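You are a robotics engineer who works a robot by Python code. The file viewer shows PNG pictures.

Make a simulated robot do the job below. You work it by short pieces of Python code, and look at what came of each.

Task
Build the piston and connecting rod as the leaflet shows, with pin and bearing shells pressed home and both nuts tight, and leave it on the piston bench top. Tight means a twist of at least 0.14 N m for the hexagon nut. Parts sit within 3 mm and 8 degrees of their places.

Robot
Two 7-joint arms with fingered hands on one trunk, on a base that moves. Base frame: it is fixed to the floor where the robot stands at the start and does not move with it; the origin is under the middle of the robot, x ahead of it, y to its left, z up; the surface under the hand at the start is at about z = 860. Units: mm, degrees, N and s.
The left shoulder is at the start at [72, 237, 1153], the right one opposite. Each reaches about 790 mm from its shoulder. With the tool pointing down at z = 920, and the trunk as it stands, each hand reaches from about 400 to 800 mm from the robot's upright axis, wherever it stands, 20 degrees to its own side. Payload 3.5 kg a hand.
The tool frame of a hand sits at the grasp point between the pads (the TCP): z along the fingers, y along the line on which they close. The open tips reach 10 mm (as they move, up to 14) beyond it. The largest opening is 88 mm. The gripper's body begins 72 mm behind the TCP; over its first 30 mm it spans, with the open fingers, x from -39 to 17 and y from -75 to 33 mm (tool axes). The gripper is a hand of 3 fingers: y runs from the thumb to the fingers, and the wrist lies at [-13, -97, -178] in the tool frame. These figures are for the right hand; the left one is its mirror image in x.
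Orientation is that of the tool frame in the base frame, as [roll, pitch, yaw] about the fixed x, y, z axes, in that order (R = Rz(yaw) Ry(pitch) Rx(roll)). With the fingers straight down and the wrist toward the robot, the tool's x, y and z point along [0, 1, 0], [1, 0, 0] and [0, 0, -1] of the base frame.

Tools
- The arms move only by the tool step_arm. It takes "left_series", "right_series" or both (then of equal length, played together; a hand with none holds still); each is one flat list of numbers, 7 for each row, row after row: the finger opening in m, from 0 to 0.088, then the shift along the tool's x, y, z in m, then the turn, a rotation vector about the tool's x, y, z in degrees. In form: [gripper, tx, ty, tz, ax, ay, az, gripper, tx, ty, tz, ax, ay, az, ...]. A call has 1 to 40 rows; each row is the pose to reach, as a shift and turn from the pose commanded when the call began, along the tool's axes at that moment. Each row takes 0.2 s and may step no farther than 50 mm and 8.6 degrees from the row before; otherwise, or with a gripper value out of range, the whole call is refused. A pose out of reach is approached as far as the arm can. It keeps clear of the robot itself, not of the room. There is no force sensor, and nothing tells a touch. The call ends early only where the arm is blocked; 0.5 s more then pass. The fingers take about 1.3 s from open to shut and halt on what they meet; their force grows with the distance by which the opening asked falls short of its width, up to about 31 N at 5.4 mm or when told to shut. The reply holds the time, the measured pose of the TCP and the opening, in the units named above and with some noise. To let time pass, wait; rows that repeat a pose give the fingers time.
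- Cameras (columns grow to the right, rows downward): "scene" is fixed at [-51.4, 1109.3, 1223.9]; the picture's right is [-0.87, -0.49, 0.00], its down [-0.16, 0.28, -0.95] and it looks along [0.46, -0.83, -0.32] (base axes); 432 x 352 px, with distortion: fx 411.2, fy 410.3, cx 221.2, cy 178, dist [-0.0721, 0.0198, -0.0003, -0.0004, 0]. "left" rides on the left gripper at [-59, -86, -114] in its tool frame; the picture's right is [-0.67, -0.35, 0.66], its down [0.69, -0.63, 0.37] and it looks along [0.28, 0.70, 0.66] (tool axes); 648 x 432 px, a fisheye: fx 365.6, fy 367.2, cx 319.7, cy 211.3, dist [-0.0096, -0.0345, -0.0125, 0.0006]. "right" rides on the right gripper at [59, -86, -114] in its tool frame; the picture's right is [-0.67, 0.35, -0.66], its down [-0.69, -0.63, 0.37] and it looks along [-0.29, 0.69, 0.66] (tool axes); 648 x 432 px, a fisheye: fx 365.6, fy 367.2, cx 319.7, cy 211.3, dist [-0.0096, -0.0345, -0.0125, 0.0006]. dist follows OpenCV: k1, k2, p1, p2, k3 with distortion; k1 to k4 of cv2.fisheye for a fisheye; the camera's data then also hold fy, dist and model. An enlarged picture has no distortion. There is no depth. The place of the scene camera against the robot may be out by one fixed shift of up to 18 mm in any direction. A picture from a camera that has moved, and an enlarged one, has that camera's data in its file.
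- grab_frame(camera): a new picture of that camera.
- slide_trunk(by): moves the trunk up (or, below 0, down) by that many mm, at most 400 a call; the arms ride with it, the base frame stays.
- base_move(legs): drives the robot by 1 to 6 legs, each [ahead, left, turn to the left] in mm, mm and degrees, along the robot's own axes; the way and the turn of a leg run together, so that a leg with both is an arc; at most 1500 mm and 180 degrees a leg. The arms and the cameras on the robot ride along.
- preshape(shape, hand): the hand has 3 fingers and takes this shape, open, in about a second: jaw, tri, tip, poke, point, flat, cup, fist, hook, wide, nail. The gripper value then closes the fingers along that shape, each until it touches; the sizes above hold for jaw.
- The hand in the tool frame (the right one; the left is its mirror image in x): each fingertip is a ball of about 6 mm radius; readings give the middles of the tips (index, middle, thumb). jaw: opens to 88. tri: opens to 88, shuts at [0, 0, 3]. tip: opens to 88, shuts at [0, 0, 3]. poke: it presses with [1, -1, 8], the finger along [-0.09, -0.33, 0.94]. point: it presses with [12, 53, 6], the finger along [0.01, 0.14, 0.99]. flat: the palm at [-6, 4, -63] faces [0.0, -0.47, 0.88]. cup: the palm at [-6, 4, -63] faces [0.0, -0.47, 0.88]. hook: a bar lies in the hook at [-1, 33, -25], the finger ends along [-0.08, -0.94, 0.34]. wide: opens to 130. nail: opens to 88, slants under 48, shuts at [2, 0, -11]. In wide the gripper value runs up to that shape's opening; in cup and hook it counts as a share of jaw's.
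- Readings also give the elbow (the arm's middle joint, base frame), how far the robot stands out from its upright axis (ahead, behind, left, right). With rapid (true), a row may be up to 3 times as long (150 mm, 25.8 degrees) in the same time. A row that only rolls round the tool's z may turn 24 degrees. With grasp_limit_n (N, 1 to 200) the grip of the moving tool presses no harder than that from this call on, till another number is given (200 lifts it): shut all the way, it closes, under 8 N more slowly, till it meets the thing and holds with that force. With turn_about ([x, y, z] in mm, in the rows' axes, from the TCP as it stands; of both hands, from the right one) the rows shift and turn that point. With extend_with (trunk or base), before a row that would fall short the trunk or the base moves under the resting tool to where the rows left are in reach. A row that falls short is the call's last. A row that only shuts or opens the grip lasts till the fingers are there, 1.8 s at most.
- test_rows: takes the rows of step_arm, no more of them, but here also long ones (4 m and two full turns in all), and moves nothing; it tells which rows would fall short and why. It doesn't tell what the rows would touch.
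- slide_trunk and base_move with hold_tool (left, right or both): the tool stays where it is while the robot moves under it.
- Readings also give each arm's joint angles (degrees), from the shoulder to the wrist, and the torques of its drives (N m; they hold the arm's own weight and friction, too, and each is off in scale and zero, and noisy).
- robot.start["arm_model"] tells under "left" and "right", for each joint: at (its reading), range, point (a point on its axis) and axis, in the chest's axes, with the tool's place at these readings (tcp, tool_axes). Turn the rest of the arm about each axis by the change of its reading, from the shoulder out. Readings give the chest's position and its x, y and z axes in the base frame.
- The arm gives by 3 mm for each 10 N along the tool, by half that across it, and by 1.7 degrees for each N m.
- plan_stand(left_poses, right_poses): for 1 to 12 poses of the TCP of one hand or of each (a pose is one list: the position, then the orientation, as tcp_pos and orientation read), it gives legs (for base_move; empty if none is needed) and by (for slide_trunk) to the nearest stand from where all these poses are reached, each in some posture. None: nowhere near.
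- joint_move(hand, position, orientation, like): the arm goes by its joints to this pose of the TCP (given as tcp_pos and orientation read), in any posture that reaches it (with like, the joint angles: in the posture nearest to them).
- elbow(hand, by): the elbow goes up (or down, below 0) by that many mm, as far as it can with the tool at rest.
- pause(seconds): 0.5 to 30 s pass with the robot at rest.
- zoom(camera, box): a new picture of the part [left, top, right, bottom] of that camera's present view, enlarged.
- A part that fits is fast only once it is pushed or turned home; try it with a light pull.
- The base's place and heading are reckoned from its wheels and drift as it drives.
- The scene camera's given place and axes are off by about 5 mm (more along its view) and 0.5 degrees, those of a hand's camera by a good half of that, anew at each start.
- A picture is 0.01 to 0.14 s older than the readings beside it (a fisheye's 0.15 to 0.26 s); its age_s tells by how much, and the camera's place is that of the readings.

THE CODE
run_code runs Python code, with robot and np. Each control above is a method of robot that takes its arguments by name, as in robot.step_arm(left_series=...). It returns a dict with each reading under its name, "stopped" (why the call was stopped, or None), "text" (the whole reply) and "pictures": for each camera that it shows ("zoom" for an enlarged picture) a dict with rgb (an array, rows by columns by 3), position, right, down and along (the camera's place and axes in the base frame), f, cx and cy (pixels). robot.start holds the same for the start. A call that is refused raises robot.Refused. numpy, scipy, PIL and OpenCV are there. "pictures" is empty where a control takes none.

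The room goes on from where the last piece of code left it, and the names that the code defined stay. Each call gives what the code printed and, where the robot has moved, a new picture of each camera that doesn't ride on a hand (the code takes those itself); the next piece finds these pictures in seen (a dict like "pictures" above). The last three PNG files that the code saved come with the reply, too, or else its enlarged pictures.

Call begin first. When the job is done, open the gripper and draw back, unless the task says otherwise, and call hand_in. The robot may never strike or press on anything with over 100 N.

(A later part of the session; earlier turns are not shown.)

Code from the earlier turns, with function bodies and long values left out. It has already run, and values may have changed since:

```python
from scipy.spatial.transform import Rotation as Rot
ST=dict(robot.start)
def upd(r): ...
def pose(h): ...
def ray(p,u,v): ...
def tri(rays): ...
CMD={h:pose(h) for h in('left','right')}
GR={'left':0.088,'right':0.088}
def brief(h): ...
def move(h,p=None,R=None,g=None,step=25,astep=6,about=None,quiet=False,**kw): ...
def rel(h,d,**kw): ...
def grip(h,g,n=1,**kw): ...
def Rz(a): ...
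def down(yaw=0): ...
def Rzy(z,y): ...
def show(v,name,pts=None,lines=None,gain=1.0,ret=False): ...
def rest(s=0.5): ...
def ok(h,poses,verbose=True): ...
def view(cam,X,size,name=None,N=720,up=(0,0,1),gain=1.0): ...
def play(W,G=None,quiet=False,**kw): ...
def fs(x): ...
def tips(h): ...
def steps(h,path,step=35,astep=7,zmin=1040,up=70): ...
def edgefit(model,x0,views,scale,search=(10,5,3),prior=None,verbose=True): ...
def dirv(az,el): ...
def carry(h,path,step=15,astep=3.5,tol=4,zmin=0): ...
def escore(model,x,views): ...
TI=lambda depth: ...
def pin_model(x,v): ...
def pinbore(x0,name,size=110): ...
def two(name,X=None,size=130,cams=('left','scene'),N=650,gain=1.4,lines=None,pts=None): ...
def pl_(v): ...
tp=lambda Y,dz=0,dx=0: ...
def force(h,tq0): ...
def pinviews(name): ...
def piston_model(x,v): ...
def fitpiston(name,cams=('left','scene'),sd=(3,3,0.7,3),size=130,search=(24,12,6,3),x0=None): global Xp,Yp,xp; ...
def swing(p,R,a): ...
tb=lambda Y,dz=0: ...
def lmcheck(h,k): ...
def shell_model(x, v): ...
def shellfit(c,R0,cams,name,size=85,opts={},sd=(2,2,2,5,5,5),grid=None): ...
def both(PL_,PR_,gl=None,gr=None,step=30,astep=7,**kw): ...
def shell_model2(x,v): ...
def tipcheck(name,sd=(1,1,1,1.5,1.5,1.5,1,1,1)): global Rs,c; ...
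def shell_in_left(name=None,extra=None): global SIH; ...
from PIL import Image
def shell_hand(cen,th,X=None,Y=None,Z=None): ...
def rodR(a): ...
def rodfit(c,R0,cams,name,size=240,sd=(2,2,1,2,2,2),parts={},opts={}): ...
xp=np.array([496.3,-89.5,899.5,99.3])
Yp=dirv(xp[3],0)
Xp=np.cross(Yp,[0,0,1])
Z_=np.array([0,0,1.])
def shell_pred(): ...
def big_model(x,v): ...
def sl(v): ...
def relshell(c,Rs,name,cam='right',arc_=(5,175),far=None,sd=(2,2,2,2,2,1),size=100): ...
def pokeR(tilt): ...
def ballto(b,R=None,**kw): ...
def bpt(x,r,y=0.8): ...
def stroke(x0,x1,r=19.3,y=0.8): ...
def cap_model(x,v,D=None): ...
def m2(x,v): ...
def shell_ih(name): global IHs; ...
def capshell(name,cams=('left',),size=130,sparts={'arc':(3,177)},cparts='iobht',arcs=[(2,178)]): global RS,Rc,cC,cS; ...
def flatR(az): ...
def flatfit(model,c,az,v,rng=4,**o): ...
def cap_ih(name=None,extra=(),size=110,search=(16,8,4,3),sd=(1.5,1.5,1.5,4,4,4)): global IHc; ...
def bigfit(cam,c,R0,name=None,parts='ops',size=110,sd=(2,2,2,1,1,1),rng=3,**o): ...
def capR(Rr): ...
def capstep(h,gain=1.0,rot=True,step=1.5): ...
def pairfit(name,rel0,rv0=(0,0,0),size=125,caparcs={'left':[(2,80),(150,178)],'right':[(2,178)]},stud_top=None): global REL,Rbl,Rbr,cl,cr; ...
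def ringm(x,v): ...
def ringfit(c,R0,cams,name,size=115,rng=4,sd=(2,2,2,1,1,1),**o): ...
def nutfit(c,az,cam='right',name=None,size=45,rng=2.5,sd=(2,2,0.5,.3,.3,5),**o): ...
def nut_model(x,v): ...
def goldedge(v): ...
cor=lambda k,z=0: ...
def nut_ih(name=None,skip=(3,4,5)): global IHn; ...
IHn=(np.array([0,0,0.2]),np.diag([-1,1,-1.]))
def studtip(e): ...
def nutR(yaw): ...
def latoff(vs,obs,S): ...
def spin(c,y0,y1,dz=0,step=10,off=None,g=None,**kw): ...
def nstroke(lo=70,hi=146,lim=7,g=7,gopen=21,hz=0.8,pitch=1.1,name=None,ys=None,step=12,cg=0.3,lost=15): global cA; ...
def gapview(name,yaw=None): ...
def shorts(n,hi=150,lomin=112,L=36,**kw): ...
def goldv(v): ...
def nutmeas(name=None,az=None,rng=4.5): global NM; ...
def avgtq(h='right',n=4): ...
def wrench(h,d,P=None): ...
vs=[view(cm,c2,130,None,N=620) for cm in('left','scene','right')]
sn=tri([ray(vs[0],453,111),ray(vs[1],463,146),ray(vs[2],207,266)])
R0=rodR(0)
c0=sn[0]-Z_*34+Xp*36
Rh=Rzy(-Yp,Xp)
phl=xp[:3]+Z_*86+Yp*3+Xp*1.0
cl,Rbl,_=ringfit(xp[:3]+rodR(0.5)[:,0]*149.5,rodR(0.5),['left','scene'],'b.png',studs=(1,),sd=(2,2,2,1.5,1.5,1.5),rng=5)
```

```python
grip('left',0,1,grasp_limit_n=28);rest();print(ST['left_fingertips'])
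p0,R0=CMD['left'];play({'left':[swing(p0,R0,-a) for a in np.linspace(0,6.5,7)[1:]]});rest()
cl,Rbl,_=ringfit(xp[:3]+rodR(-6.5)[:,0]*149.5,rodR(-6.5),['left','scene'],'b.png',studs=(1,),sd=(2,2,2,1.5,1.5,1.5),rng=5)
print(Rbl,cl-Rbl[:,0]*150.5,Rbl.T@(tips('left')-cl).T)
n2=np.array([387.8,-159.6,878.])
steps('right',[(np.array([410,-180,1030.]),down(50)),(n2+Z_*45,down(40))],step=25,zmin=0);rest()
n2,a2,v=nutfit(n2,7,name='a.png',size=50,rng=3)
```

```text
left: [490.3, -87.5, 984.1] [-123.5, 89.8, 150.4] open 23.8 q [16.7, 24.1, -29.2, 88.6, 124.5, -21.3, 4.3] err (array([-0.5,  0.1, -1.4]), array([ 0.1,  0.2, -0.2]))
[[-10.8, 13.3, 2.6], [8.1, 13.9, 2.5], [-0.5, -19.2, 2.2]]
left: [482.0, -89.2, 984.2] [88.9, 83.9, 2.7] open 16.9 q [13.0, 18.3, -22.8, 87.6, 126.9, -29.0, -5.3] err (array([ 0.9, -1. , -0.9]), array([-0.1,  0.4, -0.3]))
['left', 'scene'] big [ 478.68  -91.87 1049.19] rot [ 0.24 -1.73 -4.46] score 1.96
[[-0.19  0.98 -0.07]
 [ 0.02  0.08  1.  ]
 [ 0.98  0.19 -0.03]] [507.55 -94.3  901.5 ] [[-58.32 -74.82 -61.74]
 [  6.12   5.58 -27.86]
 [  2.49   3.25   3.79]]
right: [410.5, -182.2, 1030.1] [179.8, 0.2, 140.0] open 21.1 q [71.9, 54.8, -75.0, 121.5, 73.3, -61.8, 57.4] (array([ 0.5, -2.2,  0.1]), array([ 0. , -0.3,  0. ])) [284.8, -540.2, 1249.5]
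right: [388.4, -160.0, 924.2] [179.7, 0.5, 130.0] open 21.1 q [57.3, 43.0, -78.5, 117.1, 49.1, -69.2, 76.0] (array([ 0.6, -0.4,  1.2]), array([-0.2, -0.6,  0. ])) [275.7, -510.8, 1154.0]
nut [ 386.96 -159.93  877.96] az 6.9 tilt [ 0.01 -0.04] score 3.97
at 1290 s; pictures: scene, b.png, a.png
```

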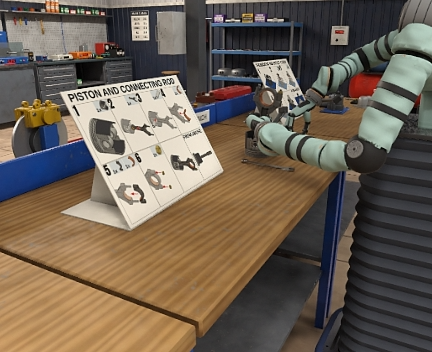

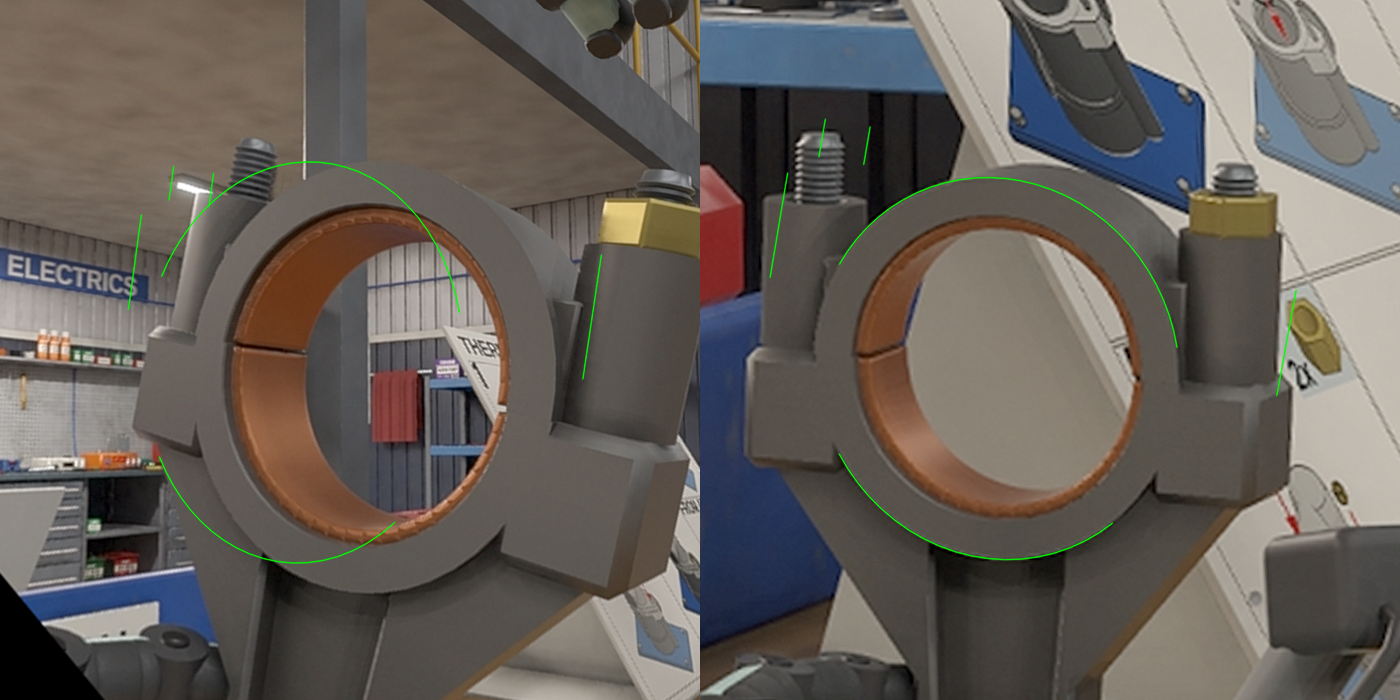

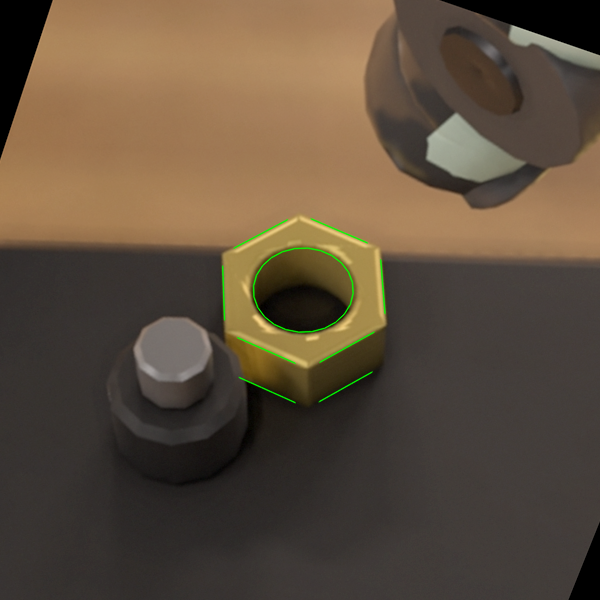

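```python
def ringwide(name,cams=('left','scene'),leans=np.arange(-10,3,1.5),azs=(-12,-8,-4,0,4,8),studs=(1,)):
    c00=xp[:3]+rodR(np.mean(leans))[:,0]*149.5
    vs=[view(cm,c00,150,None,N=700) for cm in cams];best=None
    for a in leans:
      for dz in azs:
        R0=Rz(dz)@rodR(a)
        for v in vs: v['R0']=R0;v['studs']=studs
        for dx in(-4,-2,0,2,4):
          for dy in(-6,-3,0,3,6):
            c=xp[:3]+R0[:,0]*149.3+Xp*dx+Yp*dy;s=escore(ringm,np.r_[c,0,0,0],vs)
            if best is None or s>best[0]: best=(s,c,R0,a,dz)
    print(best[0],best[3:]);return ringfit(best[1],best[2],cams,name,studs=studs,sd=(2,2,2,1.5,1.5,1.5),rng=2)
cl,Rbl,_=ringwide('b.png');print(Rbl,cl-Rbl[:,0]*150.5,Rbl.T@(tips('left')-cl).T,ST['left_fingertips'])
two('a.png',xp[:3]+Z_*70,size=150,cams=('left',),N=700)
```

```text
2.6639362502564423 (np.float64(-8.5), -4)
('left', 'scene') big [ 470.69  -91.2  1046.45] rot [ 4.19  0.22 -3.77] score 2.98
[[-0.21  0.97 -0.07]
 [-0.01  0.07  1.  ]
 [ 0.98  0.21 -0.01]] [502.65 -90.2  899.39] [[-59.89 -73.66 -61.98]
 [ 13.3   13.32 -19.77]
 [ -1.67  -1.7   -1.56]] [[-4.9, 15.0, 2.6], [8.8, 16.4, 2.7], [0.5, -17.7, 2.7]]
at 1290 s; pictures: b.png, a.png
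```

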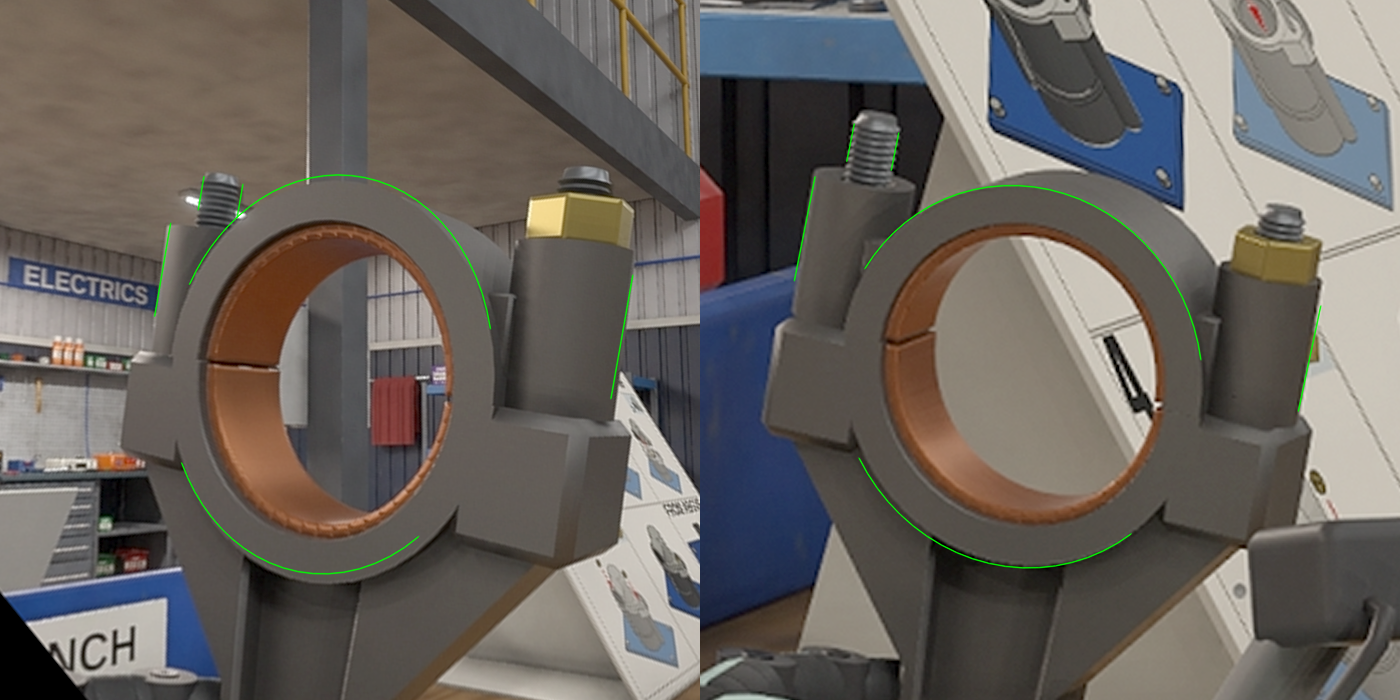

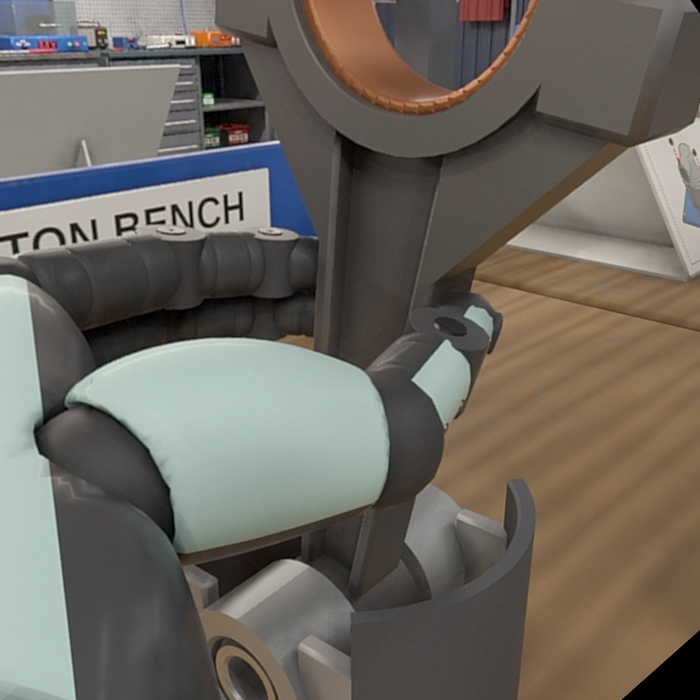

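```python
rest(2)
vsf=fitpiston('a.png',cams=('left','scene'),sd=(3,3,0.5,4))
cl,Rbl,_=ringfit(cl,rodR(-9.5),['left','scene'],'b.png',studs=(1,),sd=(2,2,2,1,1,1),rng=3);print(Rbl[:,0],(cl-xp[:3])/np.linalg.norm(cl-xp[:3]),np.linalg.norm(cl-xp[:3]))
print(brief('left'),ST['left_fingertips'])
```

```text
fit [491.43 -92.77 899.94  90.17] inl 0.81
['left', 'scene'] big [ 470.63  -90.45 1046.78] rot [ 2.45 -0.85 -1.05] score 3.09
[-0.18  0.01  0.98] [-0.14  0.02  0.99] 148.31504978337924
left: [479.9, -88.7, 985.8] [88.6, 83.4, 2.6] open 18.2 q [13.1, 18.1, -22.6, 87.7, 126.9, -29.0, -5.5] [[-0.8, 15.1, 3.2], [8.8, 16.4, 2.7], [0.0, -17.6, 1.8]]
at 1292 s; pictures: scene, a.png, b.png
```

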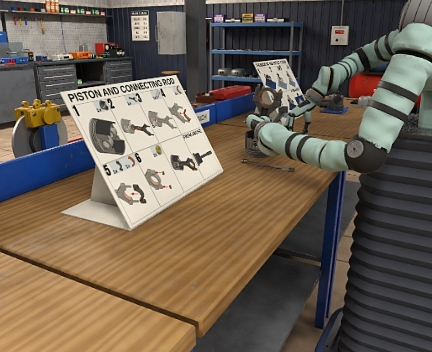

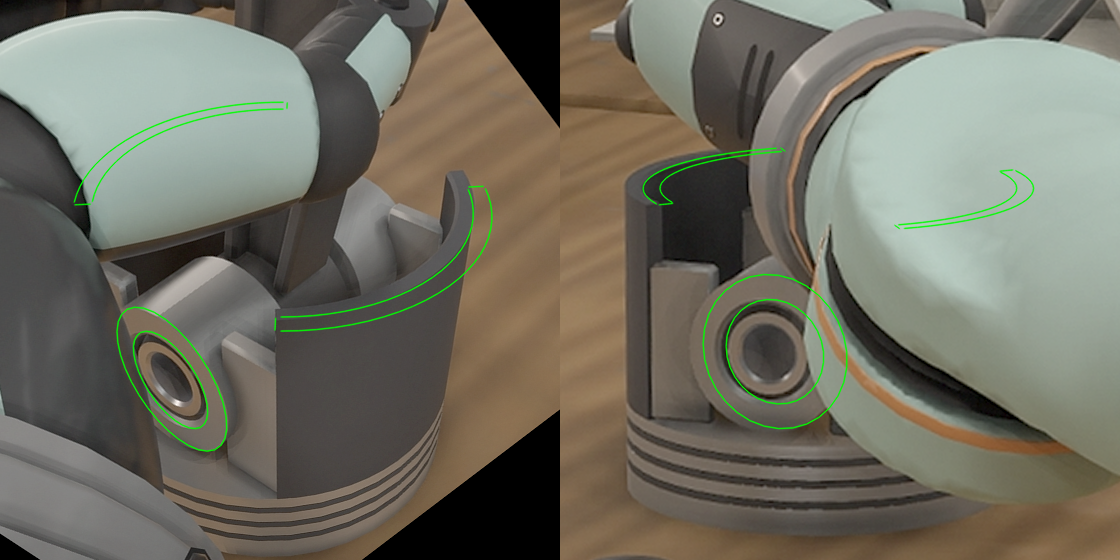

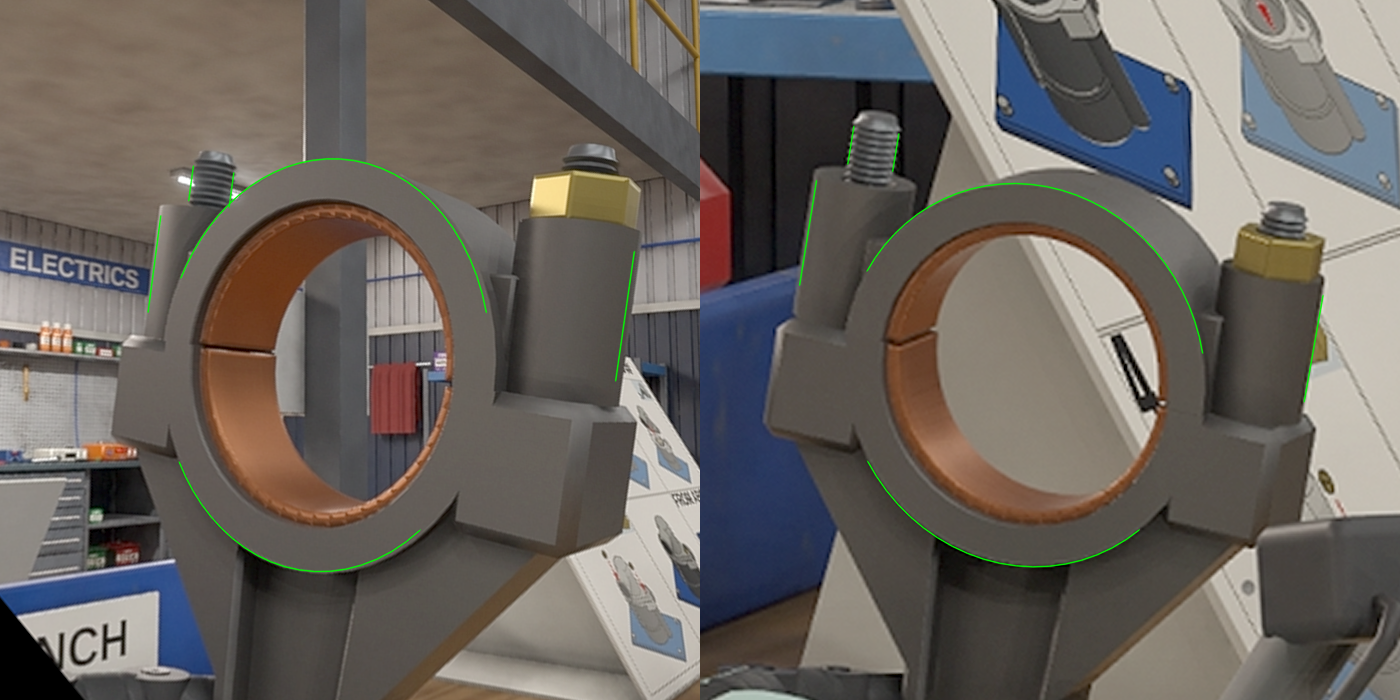

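```python
ims=[]
for k in range(3):
    rest(4);print(ST['left_fingertips'],ST['left_opening'])
    ims.append(np.vstack([show(view('scene',X,150,None,N=420),None,gain=1.4,ret=True) for X in(cl,xp[:3])]))
Image.fromarray(np.hstack(ims)).save('a.png')
```

```text
[[-7.8, 15.1, 2.8], [8.8, 16.4, 2.7], [-1.4, -18.2, 1.7]] 17.9
[[-4.6, 15.2, 3.6], [8.8, 16.4, 2.7], [-0.3, -18.0, 1.6]] 17.7
[[-4.6, 15.2, 3.6], [8.8, 16.4, 2.7], [-0.3, -18.0, 1.6]] 17.7
at 1304 s; pictures: scene, a.png
```

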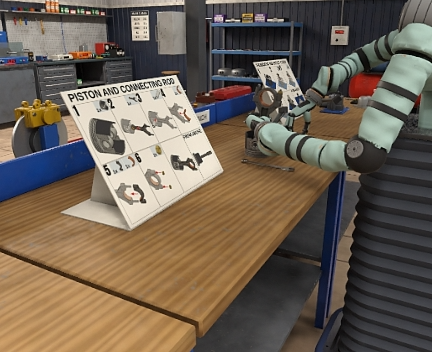

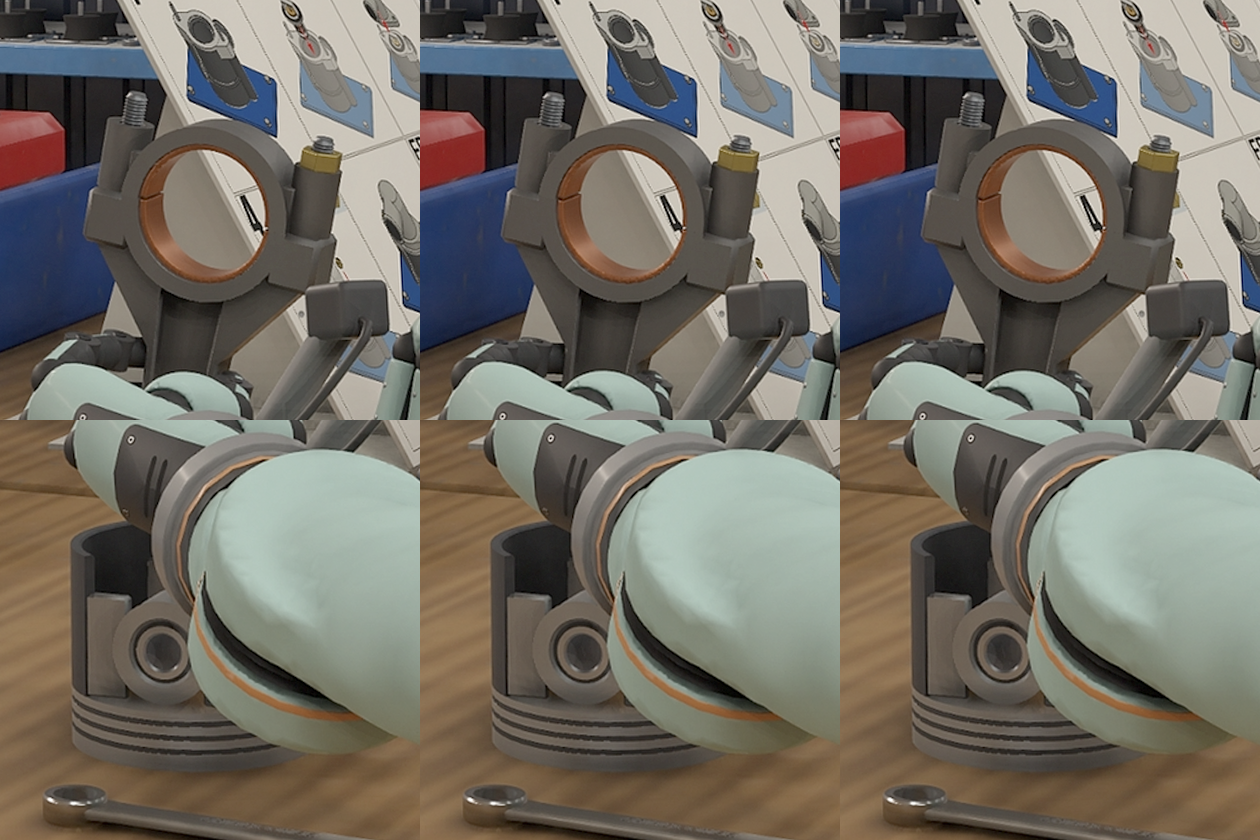

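```python
grip('left',0,1,grasp_limit_n=23,quiet=True)
upd(robot.preshape(shape='nail',hand='right'));GR['right']=0.023
grip('right',23,6,quiet=True);rest();print(ST['right_fingertips'])
Rg=down(37);mid=np.array([1.2,-0.4,0])
pg=n2-Rg@mid;pg[2]=871.5-4
move('right',pg+Z_*16,Rg,step=10);rest()
n2,a2,v=nutfit(n2,7,name='a.png',size=60,rng=3,skip=(4,))
t,R=pose('right');print(R.T@(n2-t),ST['right_fingertips'],ST['left_fingertips'])
```

```text
[[2.0, 17.7, -10.6], [-8.9, -3.8, -39.9], [1.0, -17.9, -11.9]]
right: [388.3, -161.5, 884.0] [179.9, 0.3, 127.1] open 23.2 q [52.5, 40.2, -79.3, 112.1, 42.8, -67.4, 77.1] err (array([ 0.3, -0.9,  0.5]), array([-0.2, -0.3,  0.1]))
nut [ 386.84 -159.92  877.7 ] az 6.8 tilt [-0.01 -0.02] score 3.86
[ 2.03 -0.2   6.29] [[2.0, 17.7, -10.6], [-8.9, -3.8, -39.9], [1.0, -17.9, -11.9]] [[-3.7, 15.3, 3.0], [8.8, 16.4, 2.7], [-0.3, -18.0, 1.6]]
at 1311 s; pictures: scene, a.png
```

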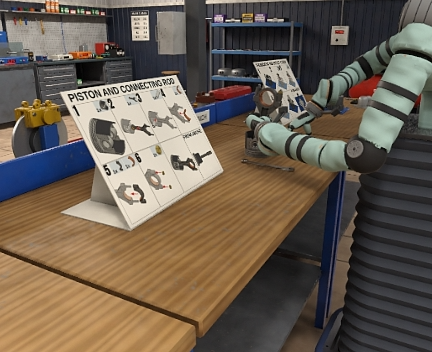

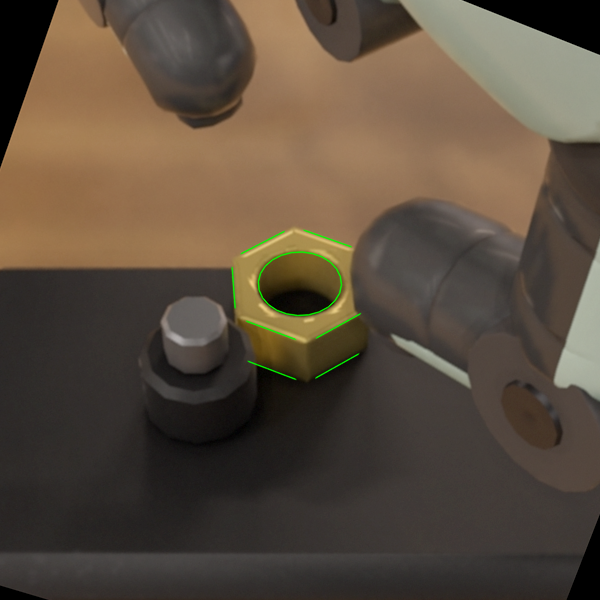

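```python
grip('right',17.5,2,quiet=True)
rel('right',R@[0.5,0,10.5],step=4,quiet=True);rest();tq0=avgtq()[0];ft0=np.array(ST['right_fingertips'])
for k in range(5):
    rel('right',-Z_*1.5,quiet=True);m=avgtq(n=2)[0];F=force('right',tq0);print(pose('right')[0].round(1),F.round(1),(np.array(ST['right_fingertips'])-ft0)[[0,2]].round(1).tolist())
    if F[2]<-1.5: break
t,R=pose('right');n2,a2,v=nutfit(n2,7,name='a.png',size=50,rng=2,skip=(4,3));print(R.T@(n2-t))
```

```text
[ 388.2 -160.4  871.1] [ 0.1  0.2 -0. ] [[0.0, 0.0, 0.0], [0.0, 0.0, 0.0]]
[ 388.9 -161.5  870.4] [ 0.5  0.4 -0.4] [[0.0, 0.0, 0.0], [0.0, 0.0, 0.0]]
[ 388.8 -161.2  868.5] [ 0.   0.  -0.4] [[0.0, 0.0, 0.0], [0.0, 0.0, 0.0]]
[ 389.1 -161.3  867.3] [-0.3 -0.4 -1.8] [[-0.8, 0.4, 0.1], [0.0, 0.0, 0.0]]
nut [ 387.39 -159.26  877.9 ] az 6.4 tilt [ 0.01 -0.07] score 3.9
[  2.6   -0.12 -10.61]
at 1322 s; pictures: scene, a.png
```

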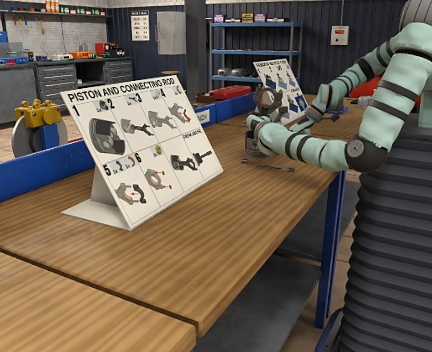

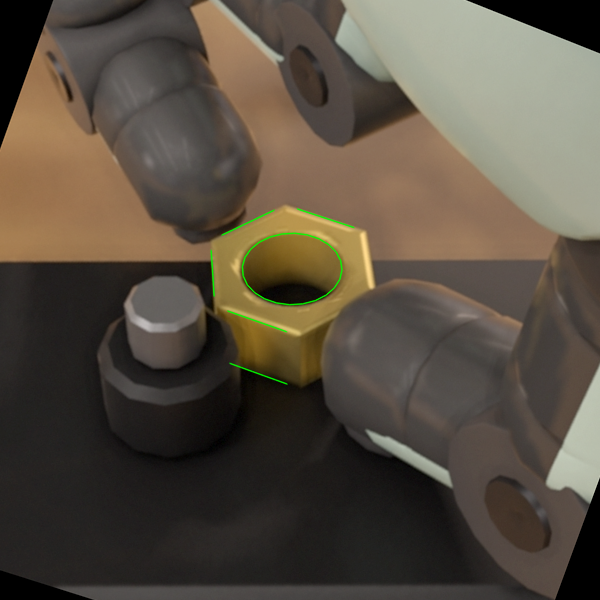

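```python
rel('right',R@[0.9,0,-0.7],quiet=True);rest()
gs=[13,9,9,9];play({'right':[CMD['right']]*len(gs)},{'right':[g/1000 for g in gs]},grasp_limit_n=3,quiet=True);rest();print(ST['right_fingertips'],ST['right_opening'])
t,R=pose('right');v1=view('right',t+R@[1,0,-8],45,None,N=560)
rel('right',Z_*5,step=2.5,quiet=True);rest();t,R=pose('right');v2=view('right',t+R@[1,0,-8],45,None,N=560)
rest(4);t,R=pose('right');v3=view('right',t+R@[1,0,-8],45,None,N=560);print(ST['right_fingertips'],ST['right_opening'])
Image.fromarray(np.hstack([show(v,None,gain=1.3,ret=True) for v in(v1,v2,v3)])).save('a.png')
```

```text
[[2.1, 9.2, -10.6], [-6.6, -3.6, -44.3], [2.5, -12.7, -12.1]] 10.7
[[2.0, 11.1, -9.6], [-6.6, -3.6, -44.3], [2.7, -10.3, -12.0]] 10.3
at 1331 s; pictures: scene, a.png
```

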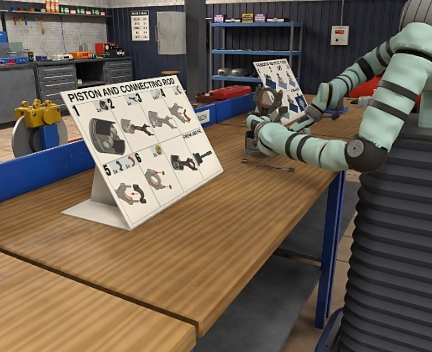

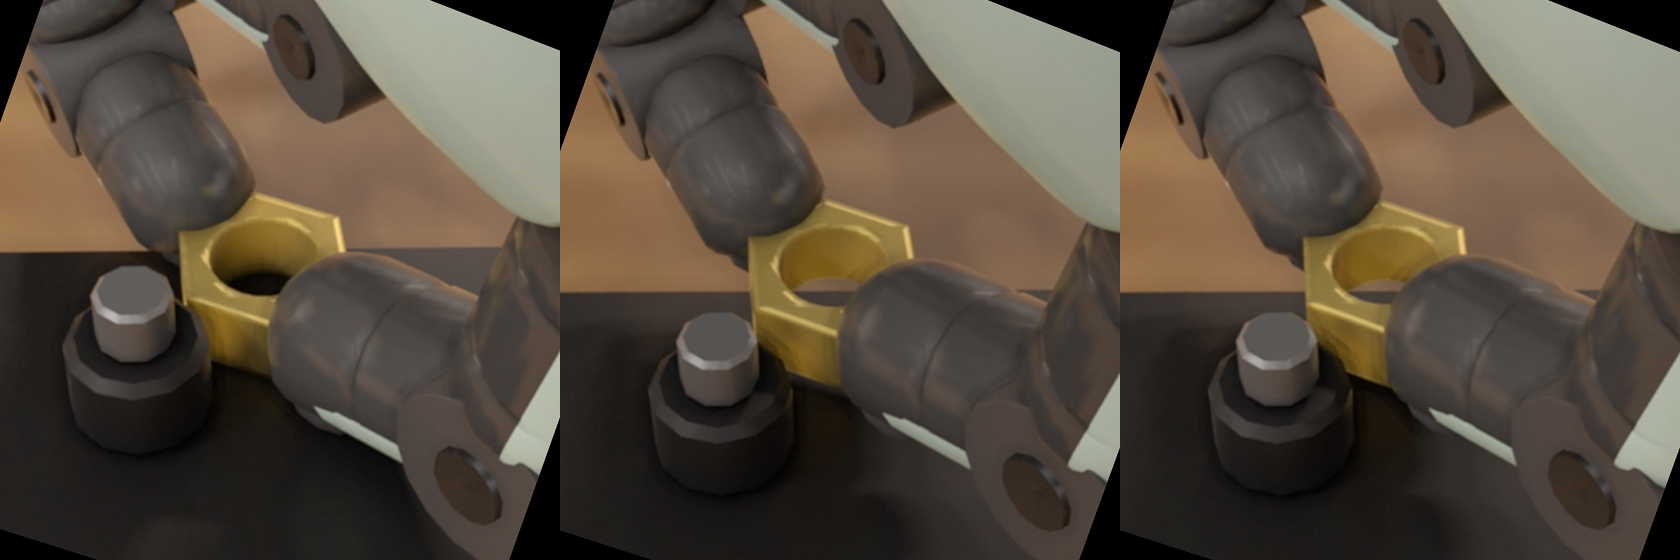

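```python
rel('right',Z_*12,step=4,quiet=True);rest()
def nut_ih2(name=None,skip=(),search=(10,6,4)):
    global IHn
    t,R=pose('right');c=t+R@IHn[0];Rn=R@IHn[1]
    v=view('right',c-Rn[:,2]*3,45,None,N=600);v['R0']=Rn;v['skip']=skip
    g=np.arange(-2,2.1,.5)
    st=max([np.r_[c+v['right']*a+v['down']*b,0,0,r] for a in g for b in g for r in(-6,0,6)],key=lambda y:escore(nut_model,y,[v]))
    x=edgefit(nut_model,st,[v],(1,1,.7,4,4,5),search=search,verbose=False);Rn2=Rot.from_rotvec(x[3:],degrees=True).as_matrix()@Rn
    if name: show(v,name,lines=[(l,0) for l in nut_model(x,v)],gain=1.3)
    IHn=(R.T@(x[:3]-t),R.T@Rn2);print('nut in tool',IHn[0],'axis',IHn[1][:,2].round(3),'score',round(escore(nut_model,x,[v]),2))
t,R=pose('right');IHn=(np.array([2.3,0.3,-9.5]),R.T@Rz(7))
nut_ih2('a.png',skip=(0,3));rest(6);nut_ih2('b.png',skip=(0,3));print(ST['right_fingertips'],ST['right_opening'])
```

```text
nut in tool [ 2.01  0.44 -9.6 ] axis [-0.  0. -1.] score 2.65
nut in tool [ 2.    0.56 -9.52] axis [ 0.  0. -1.] score 2.73
[[3.6, 10.5, -10.0], [-6.6, -3.6, -44.3], [1.7, -11.3, -12.9]] 9.8
at 1338 s; pictures: scene, a.png, b.png
```

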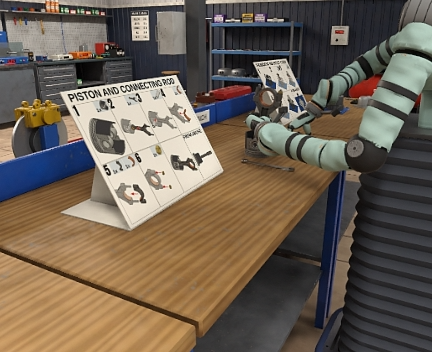

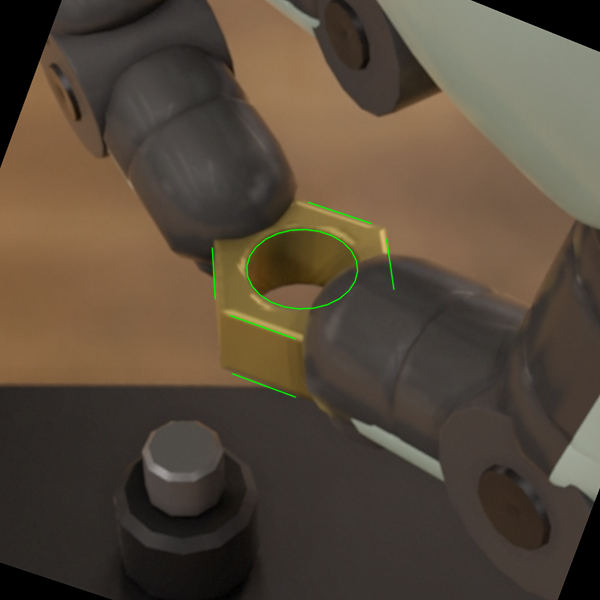

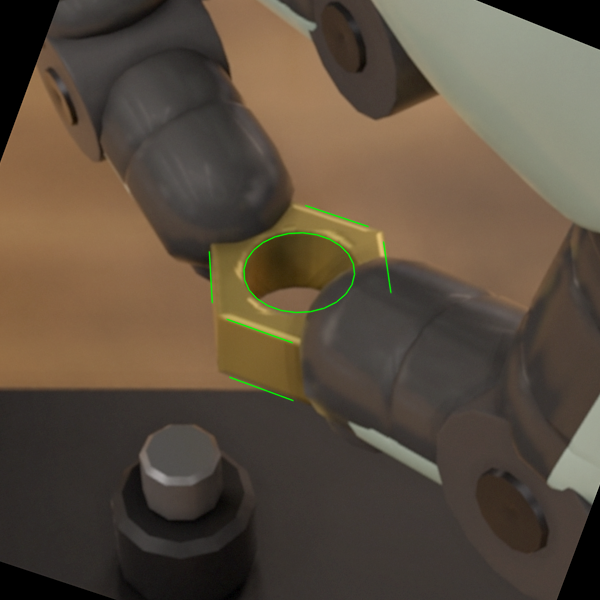

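```python
cl,Rbl,_=ringfit(cl,Rbl,['left','scene'],None,studs=(1,),sd=(2,2,2,1,1,1),rng=3)
U=dirv(4,0)*-np.sin(np.radians(9.8))+Z_*np.cos(np.radians(9.8));Xr=np.cross(dirv(94,0),U)
S=cl+U*35.5+Xr*36;Rg=nutR(42);print(S)
pa=[(np.array([390,-175,990.]),down(40)),(np.array([420,-165,1115.]),Rg),(S+U*35-Rg@IHn[0],Rg)]
print(ok('right',pa+[(S,Rg),(S,nutR(80)),(S,nutR(118)),(S,nutR(50))]))
carry('right',pa,step=20,astep=4)
move('right',S+U*14-Rg@IHn[0],Rg,step=5);rest()
nut_ih2(skip=(0,3))
vs=two('a.png',S+U*4,size=40,cams=('left','scene','right'),N=640)
```

```text
['left', 'scene'] big [ 469.96  -89.59 1046.42] rot [ 1.05  0.11 -2.09] score 3.27
[ 499.32  -87.53 1087.53]
True
right: [391.4, -175.3, 987.8] [179.8, 0.0, 129.9] open 9.0 q [63.9, 49.6, -75.0, 124.2, 60.2, -72.4, 76.7] (array([ 1.4, -0.3, -2.2]), array([ 0.1, -0.2, -0.1])) [281.6, -530.3, 1202.2]
right: [419.1, -165.4, 1114.7] [172.1, 6.2, 131.6] open 9.4 q [77.8, 53.9, -67.6, 128.0, 72.3, -78.0, 76.1] (array([-0.9, -0.4, -0.3]), array([-0. , -0.3,  0. ])) [293.7, -527.9, 1280.1]
right: [495.6, -90.7, 1112.3] [172.2, 6.0, 131.7] open 9.4 q [82.2, 37.2, -68.8, 103.2, 72.6, -73.7, 66.5] (array([-0.3, -1. , -0.5]), array([ 0. , -0.1,  0.1])) [331.1, -445.0, 1267.0]
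right: [500.3, -89.4, 1091.8] [172.1, 6.0, 131.7] open 9.4 q [80.0, 36.0, -69.7, 102.0, 69.4, -72.0, 65.8] err (array([ 0.8,  0. , -0.3]), array([ 0.1, -0.1,  0.1]))
nut in tool [ 1.92 -0.63 -9.03] axis [-0.03 -0.05 -1.  ] score 1.86
at 1346 s; pictures: scene, a.png
```

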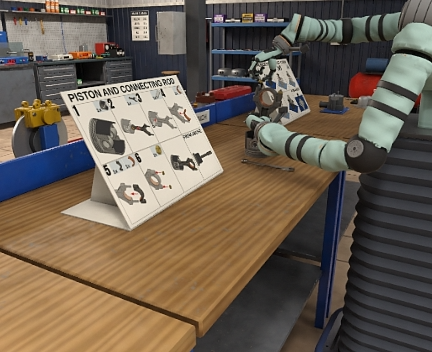

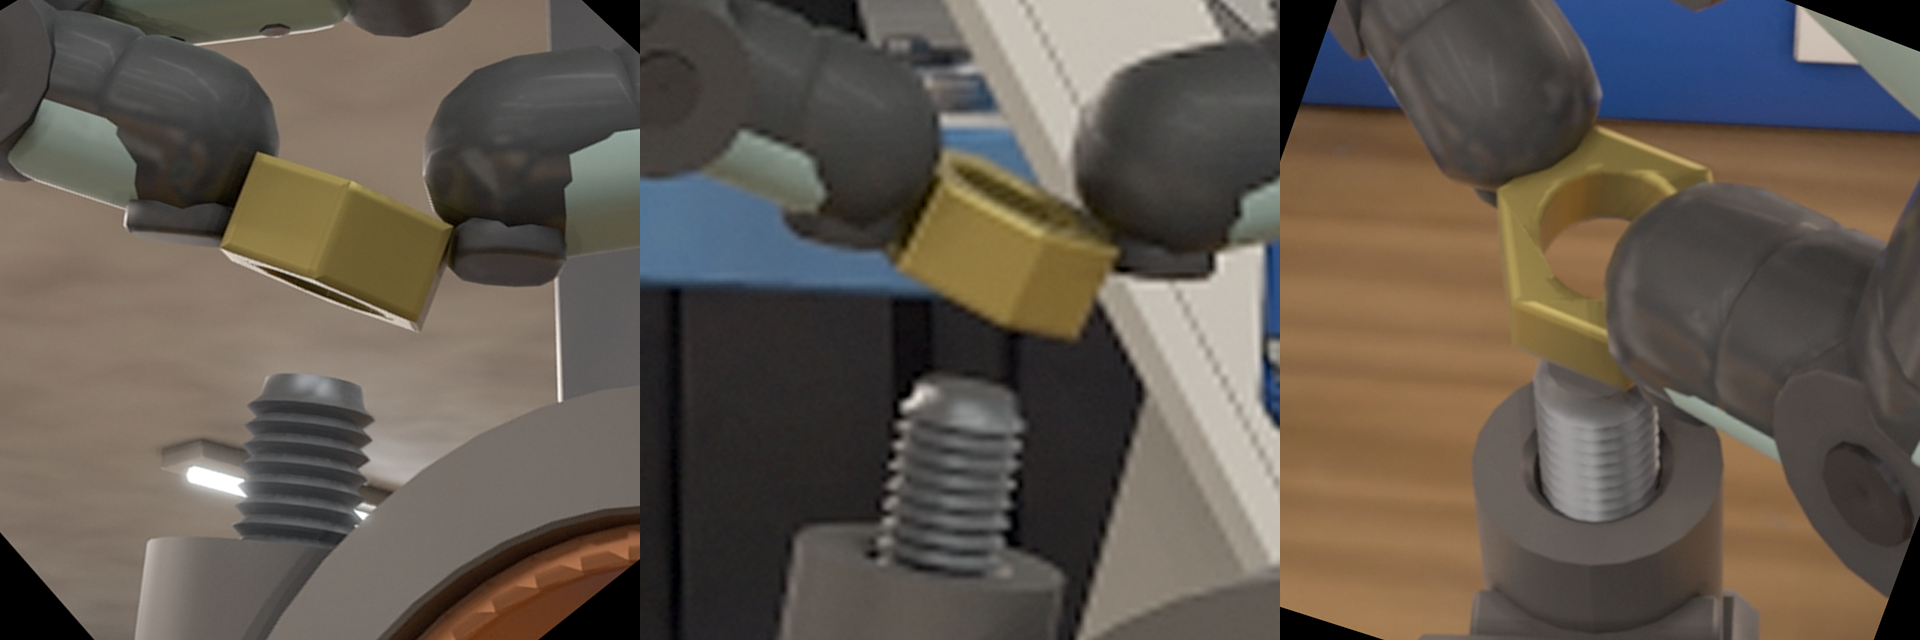

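```python
p0,R0=CMD['right'];nb=p0+R0@np.array([1.9,-0.3,-1.5])
W=[]
for a,dz in((5,1.0),(10,2.8),(14,5.2),(14,8.0)):
    Q=Rot.from_rotvec(R0[:,0]*a,degrees=True).as_matrix();W.append((nb+Q@(p0-nb)-U*dz,Q@R0))
play({'right':W});rest()
vs=two('a.png',S+U*0,size=40,cams=('left','scene','right'),N=640)
```

```text
right: [500.4, -90.4, 1084.4] [-173.8, 6.2, 131.7] open 9.4 q [86.4, 30.8, -72.5, 90.4, 87.9, -80.3, 60.8] err (array([-0.2, -0.8,  0.3]), array([-0.1, -0.2,  0.1]))
at 1348 s; pictures: scene, a.png
```

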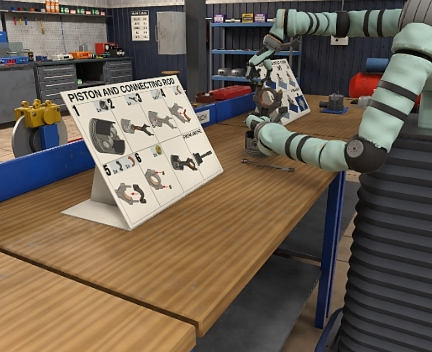

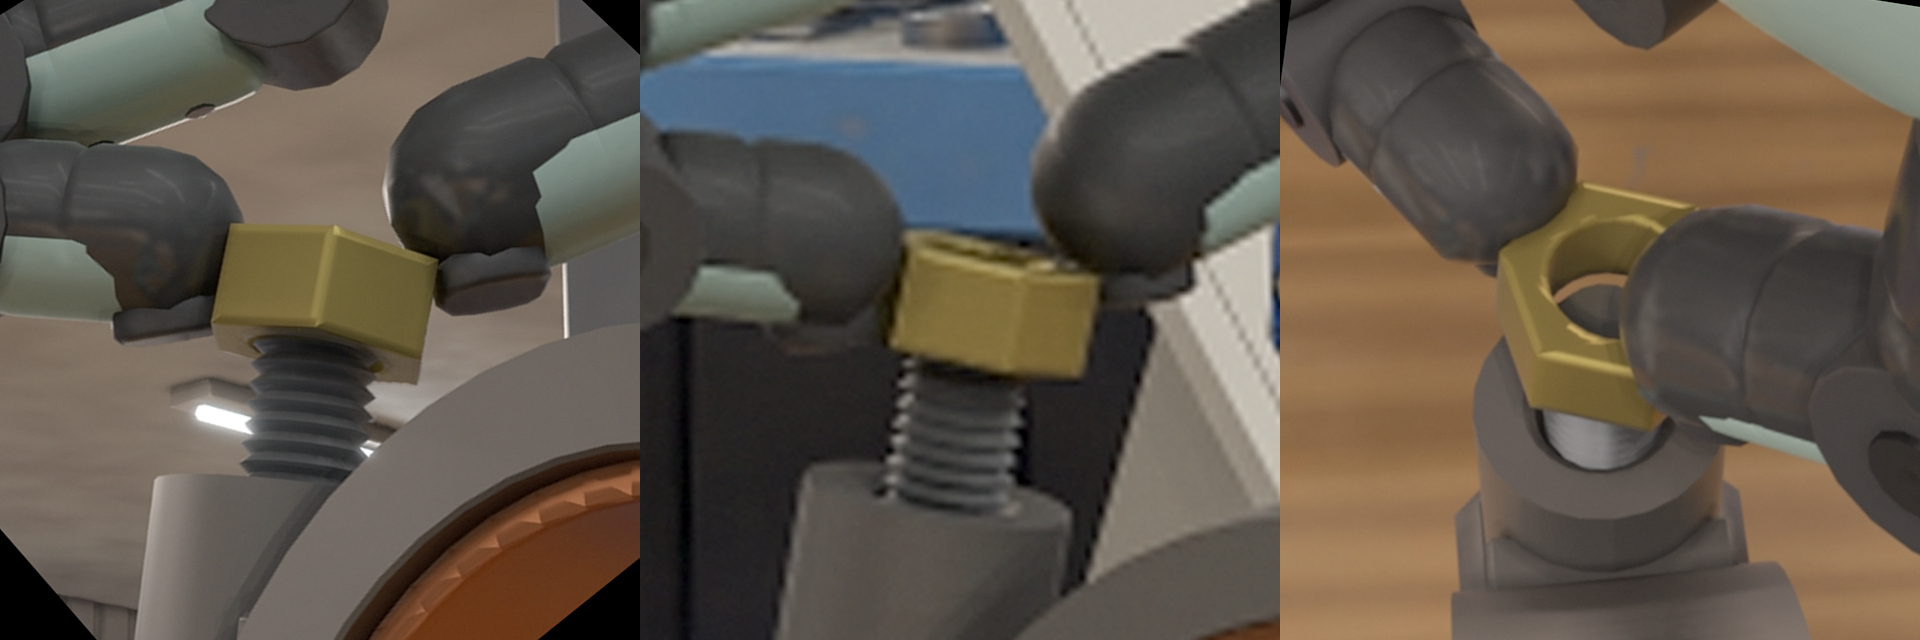

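```python
rel('right',-U*2.2,step=0.8,quiet=True);rest()
v1=view('left',S,40,None,N=600)
rel('right',-U*2.0,step=0.7,quiet=True);rest()
vs=[v1]+[view(c,S,40,None,N=600) for c in('left','scene')]
Image.fromarray(np.hstack([show(v,None,gain=1.4,ret=True) for v in vs])).save('a.png');print(brief('right'))
```

```text
right: [503.1, -89.2, 1080.1] [-173.9, 6.3, 131.7] open 9.3 q [86.0, 30.5, -72.6, 90.1, 87.3, -79.9, 60.5]
at 1351 s; pictures: scene, a.png
```

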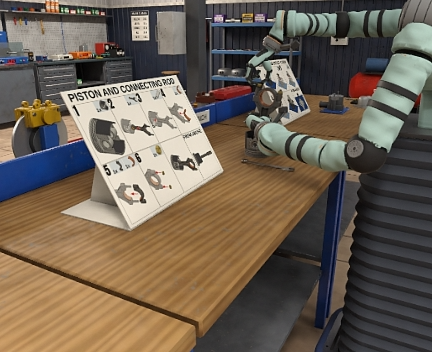

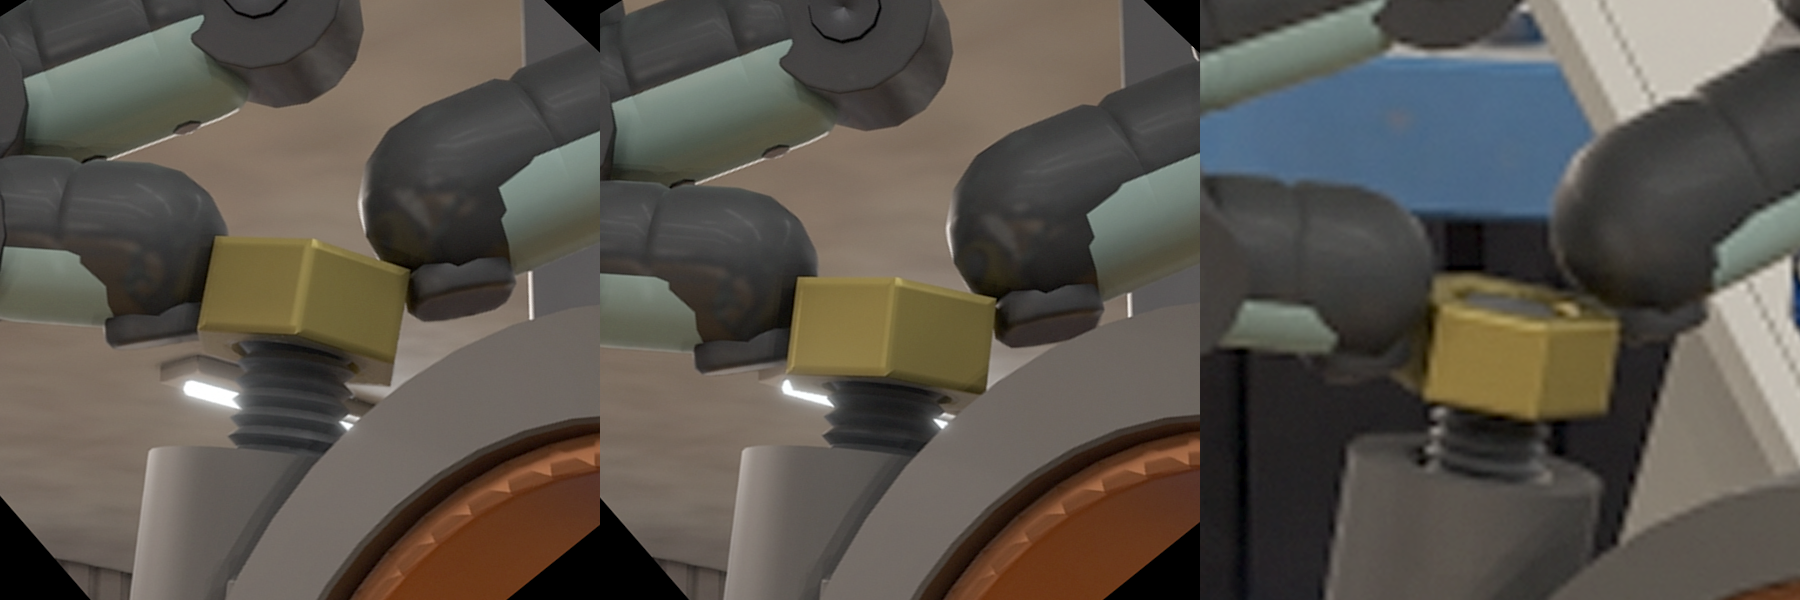

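```python
grip('right',20,3,quiet=True);rel('right',U*30,step=8,quiet=True)
NM=S+U*0.7
move('right',NM+U*35,nutR(85),step=15,quiet=True)
upd(robot.preshape(shape='tri',hand='right'));GR['right']=0.021;grip('right',21,6,quiet=True)
move('right',NM+U*9,nutR(85),step=8,quiet=True);rest()
c,az,d=nutmeas('a.png');print(c,az,d,NM,brief('right'))
two('b.png',S,size=50,cams=('left','scene'),N=560,pts=[c])
```

```text
[ 499.51  -87.1  1088.17] 15.76373938293281 [0.67 1.04 9.49] [ 499.21  -87.54 1088.22] right: [498.4, -88.3, 1097.6] [178.5, 10.1, 175.0] open 21.3 q [76.0, 33.1, -58.9, 87.9, 103.2, -70.4, -3.3]
at 1361 s; pictures: scene, a.png, b.png
```

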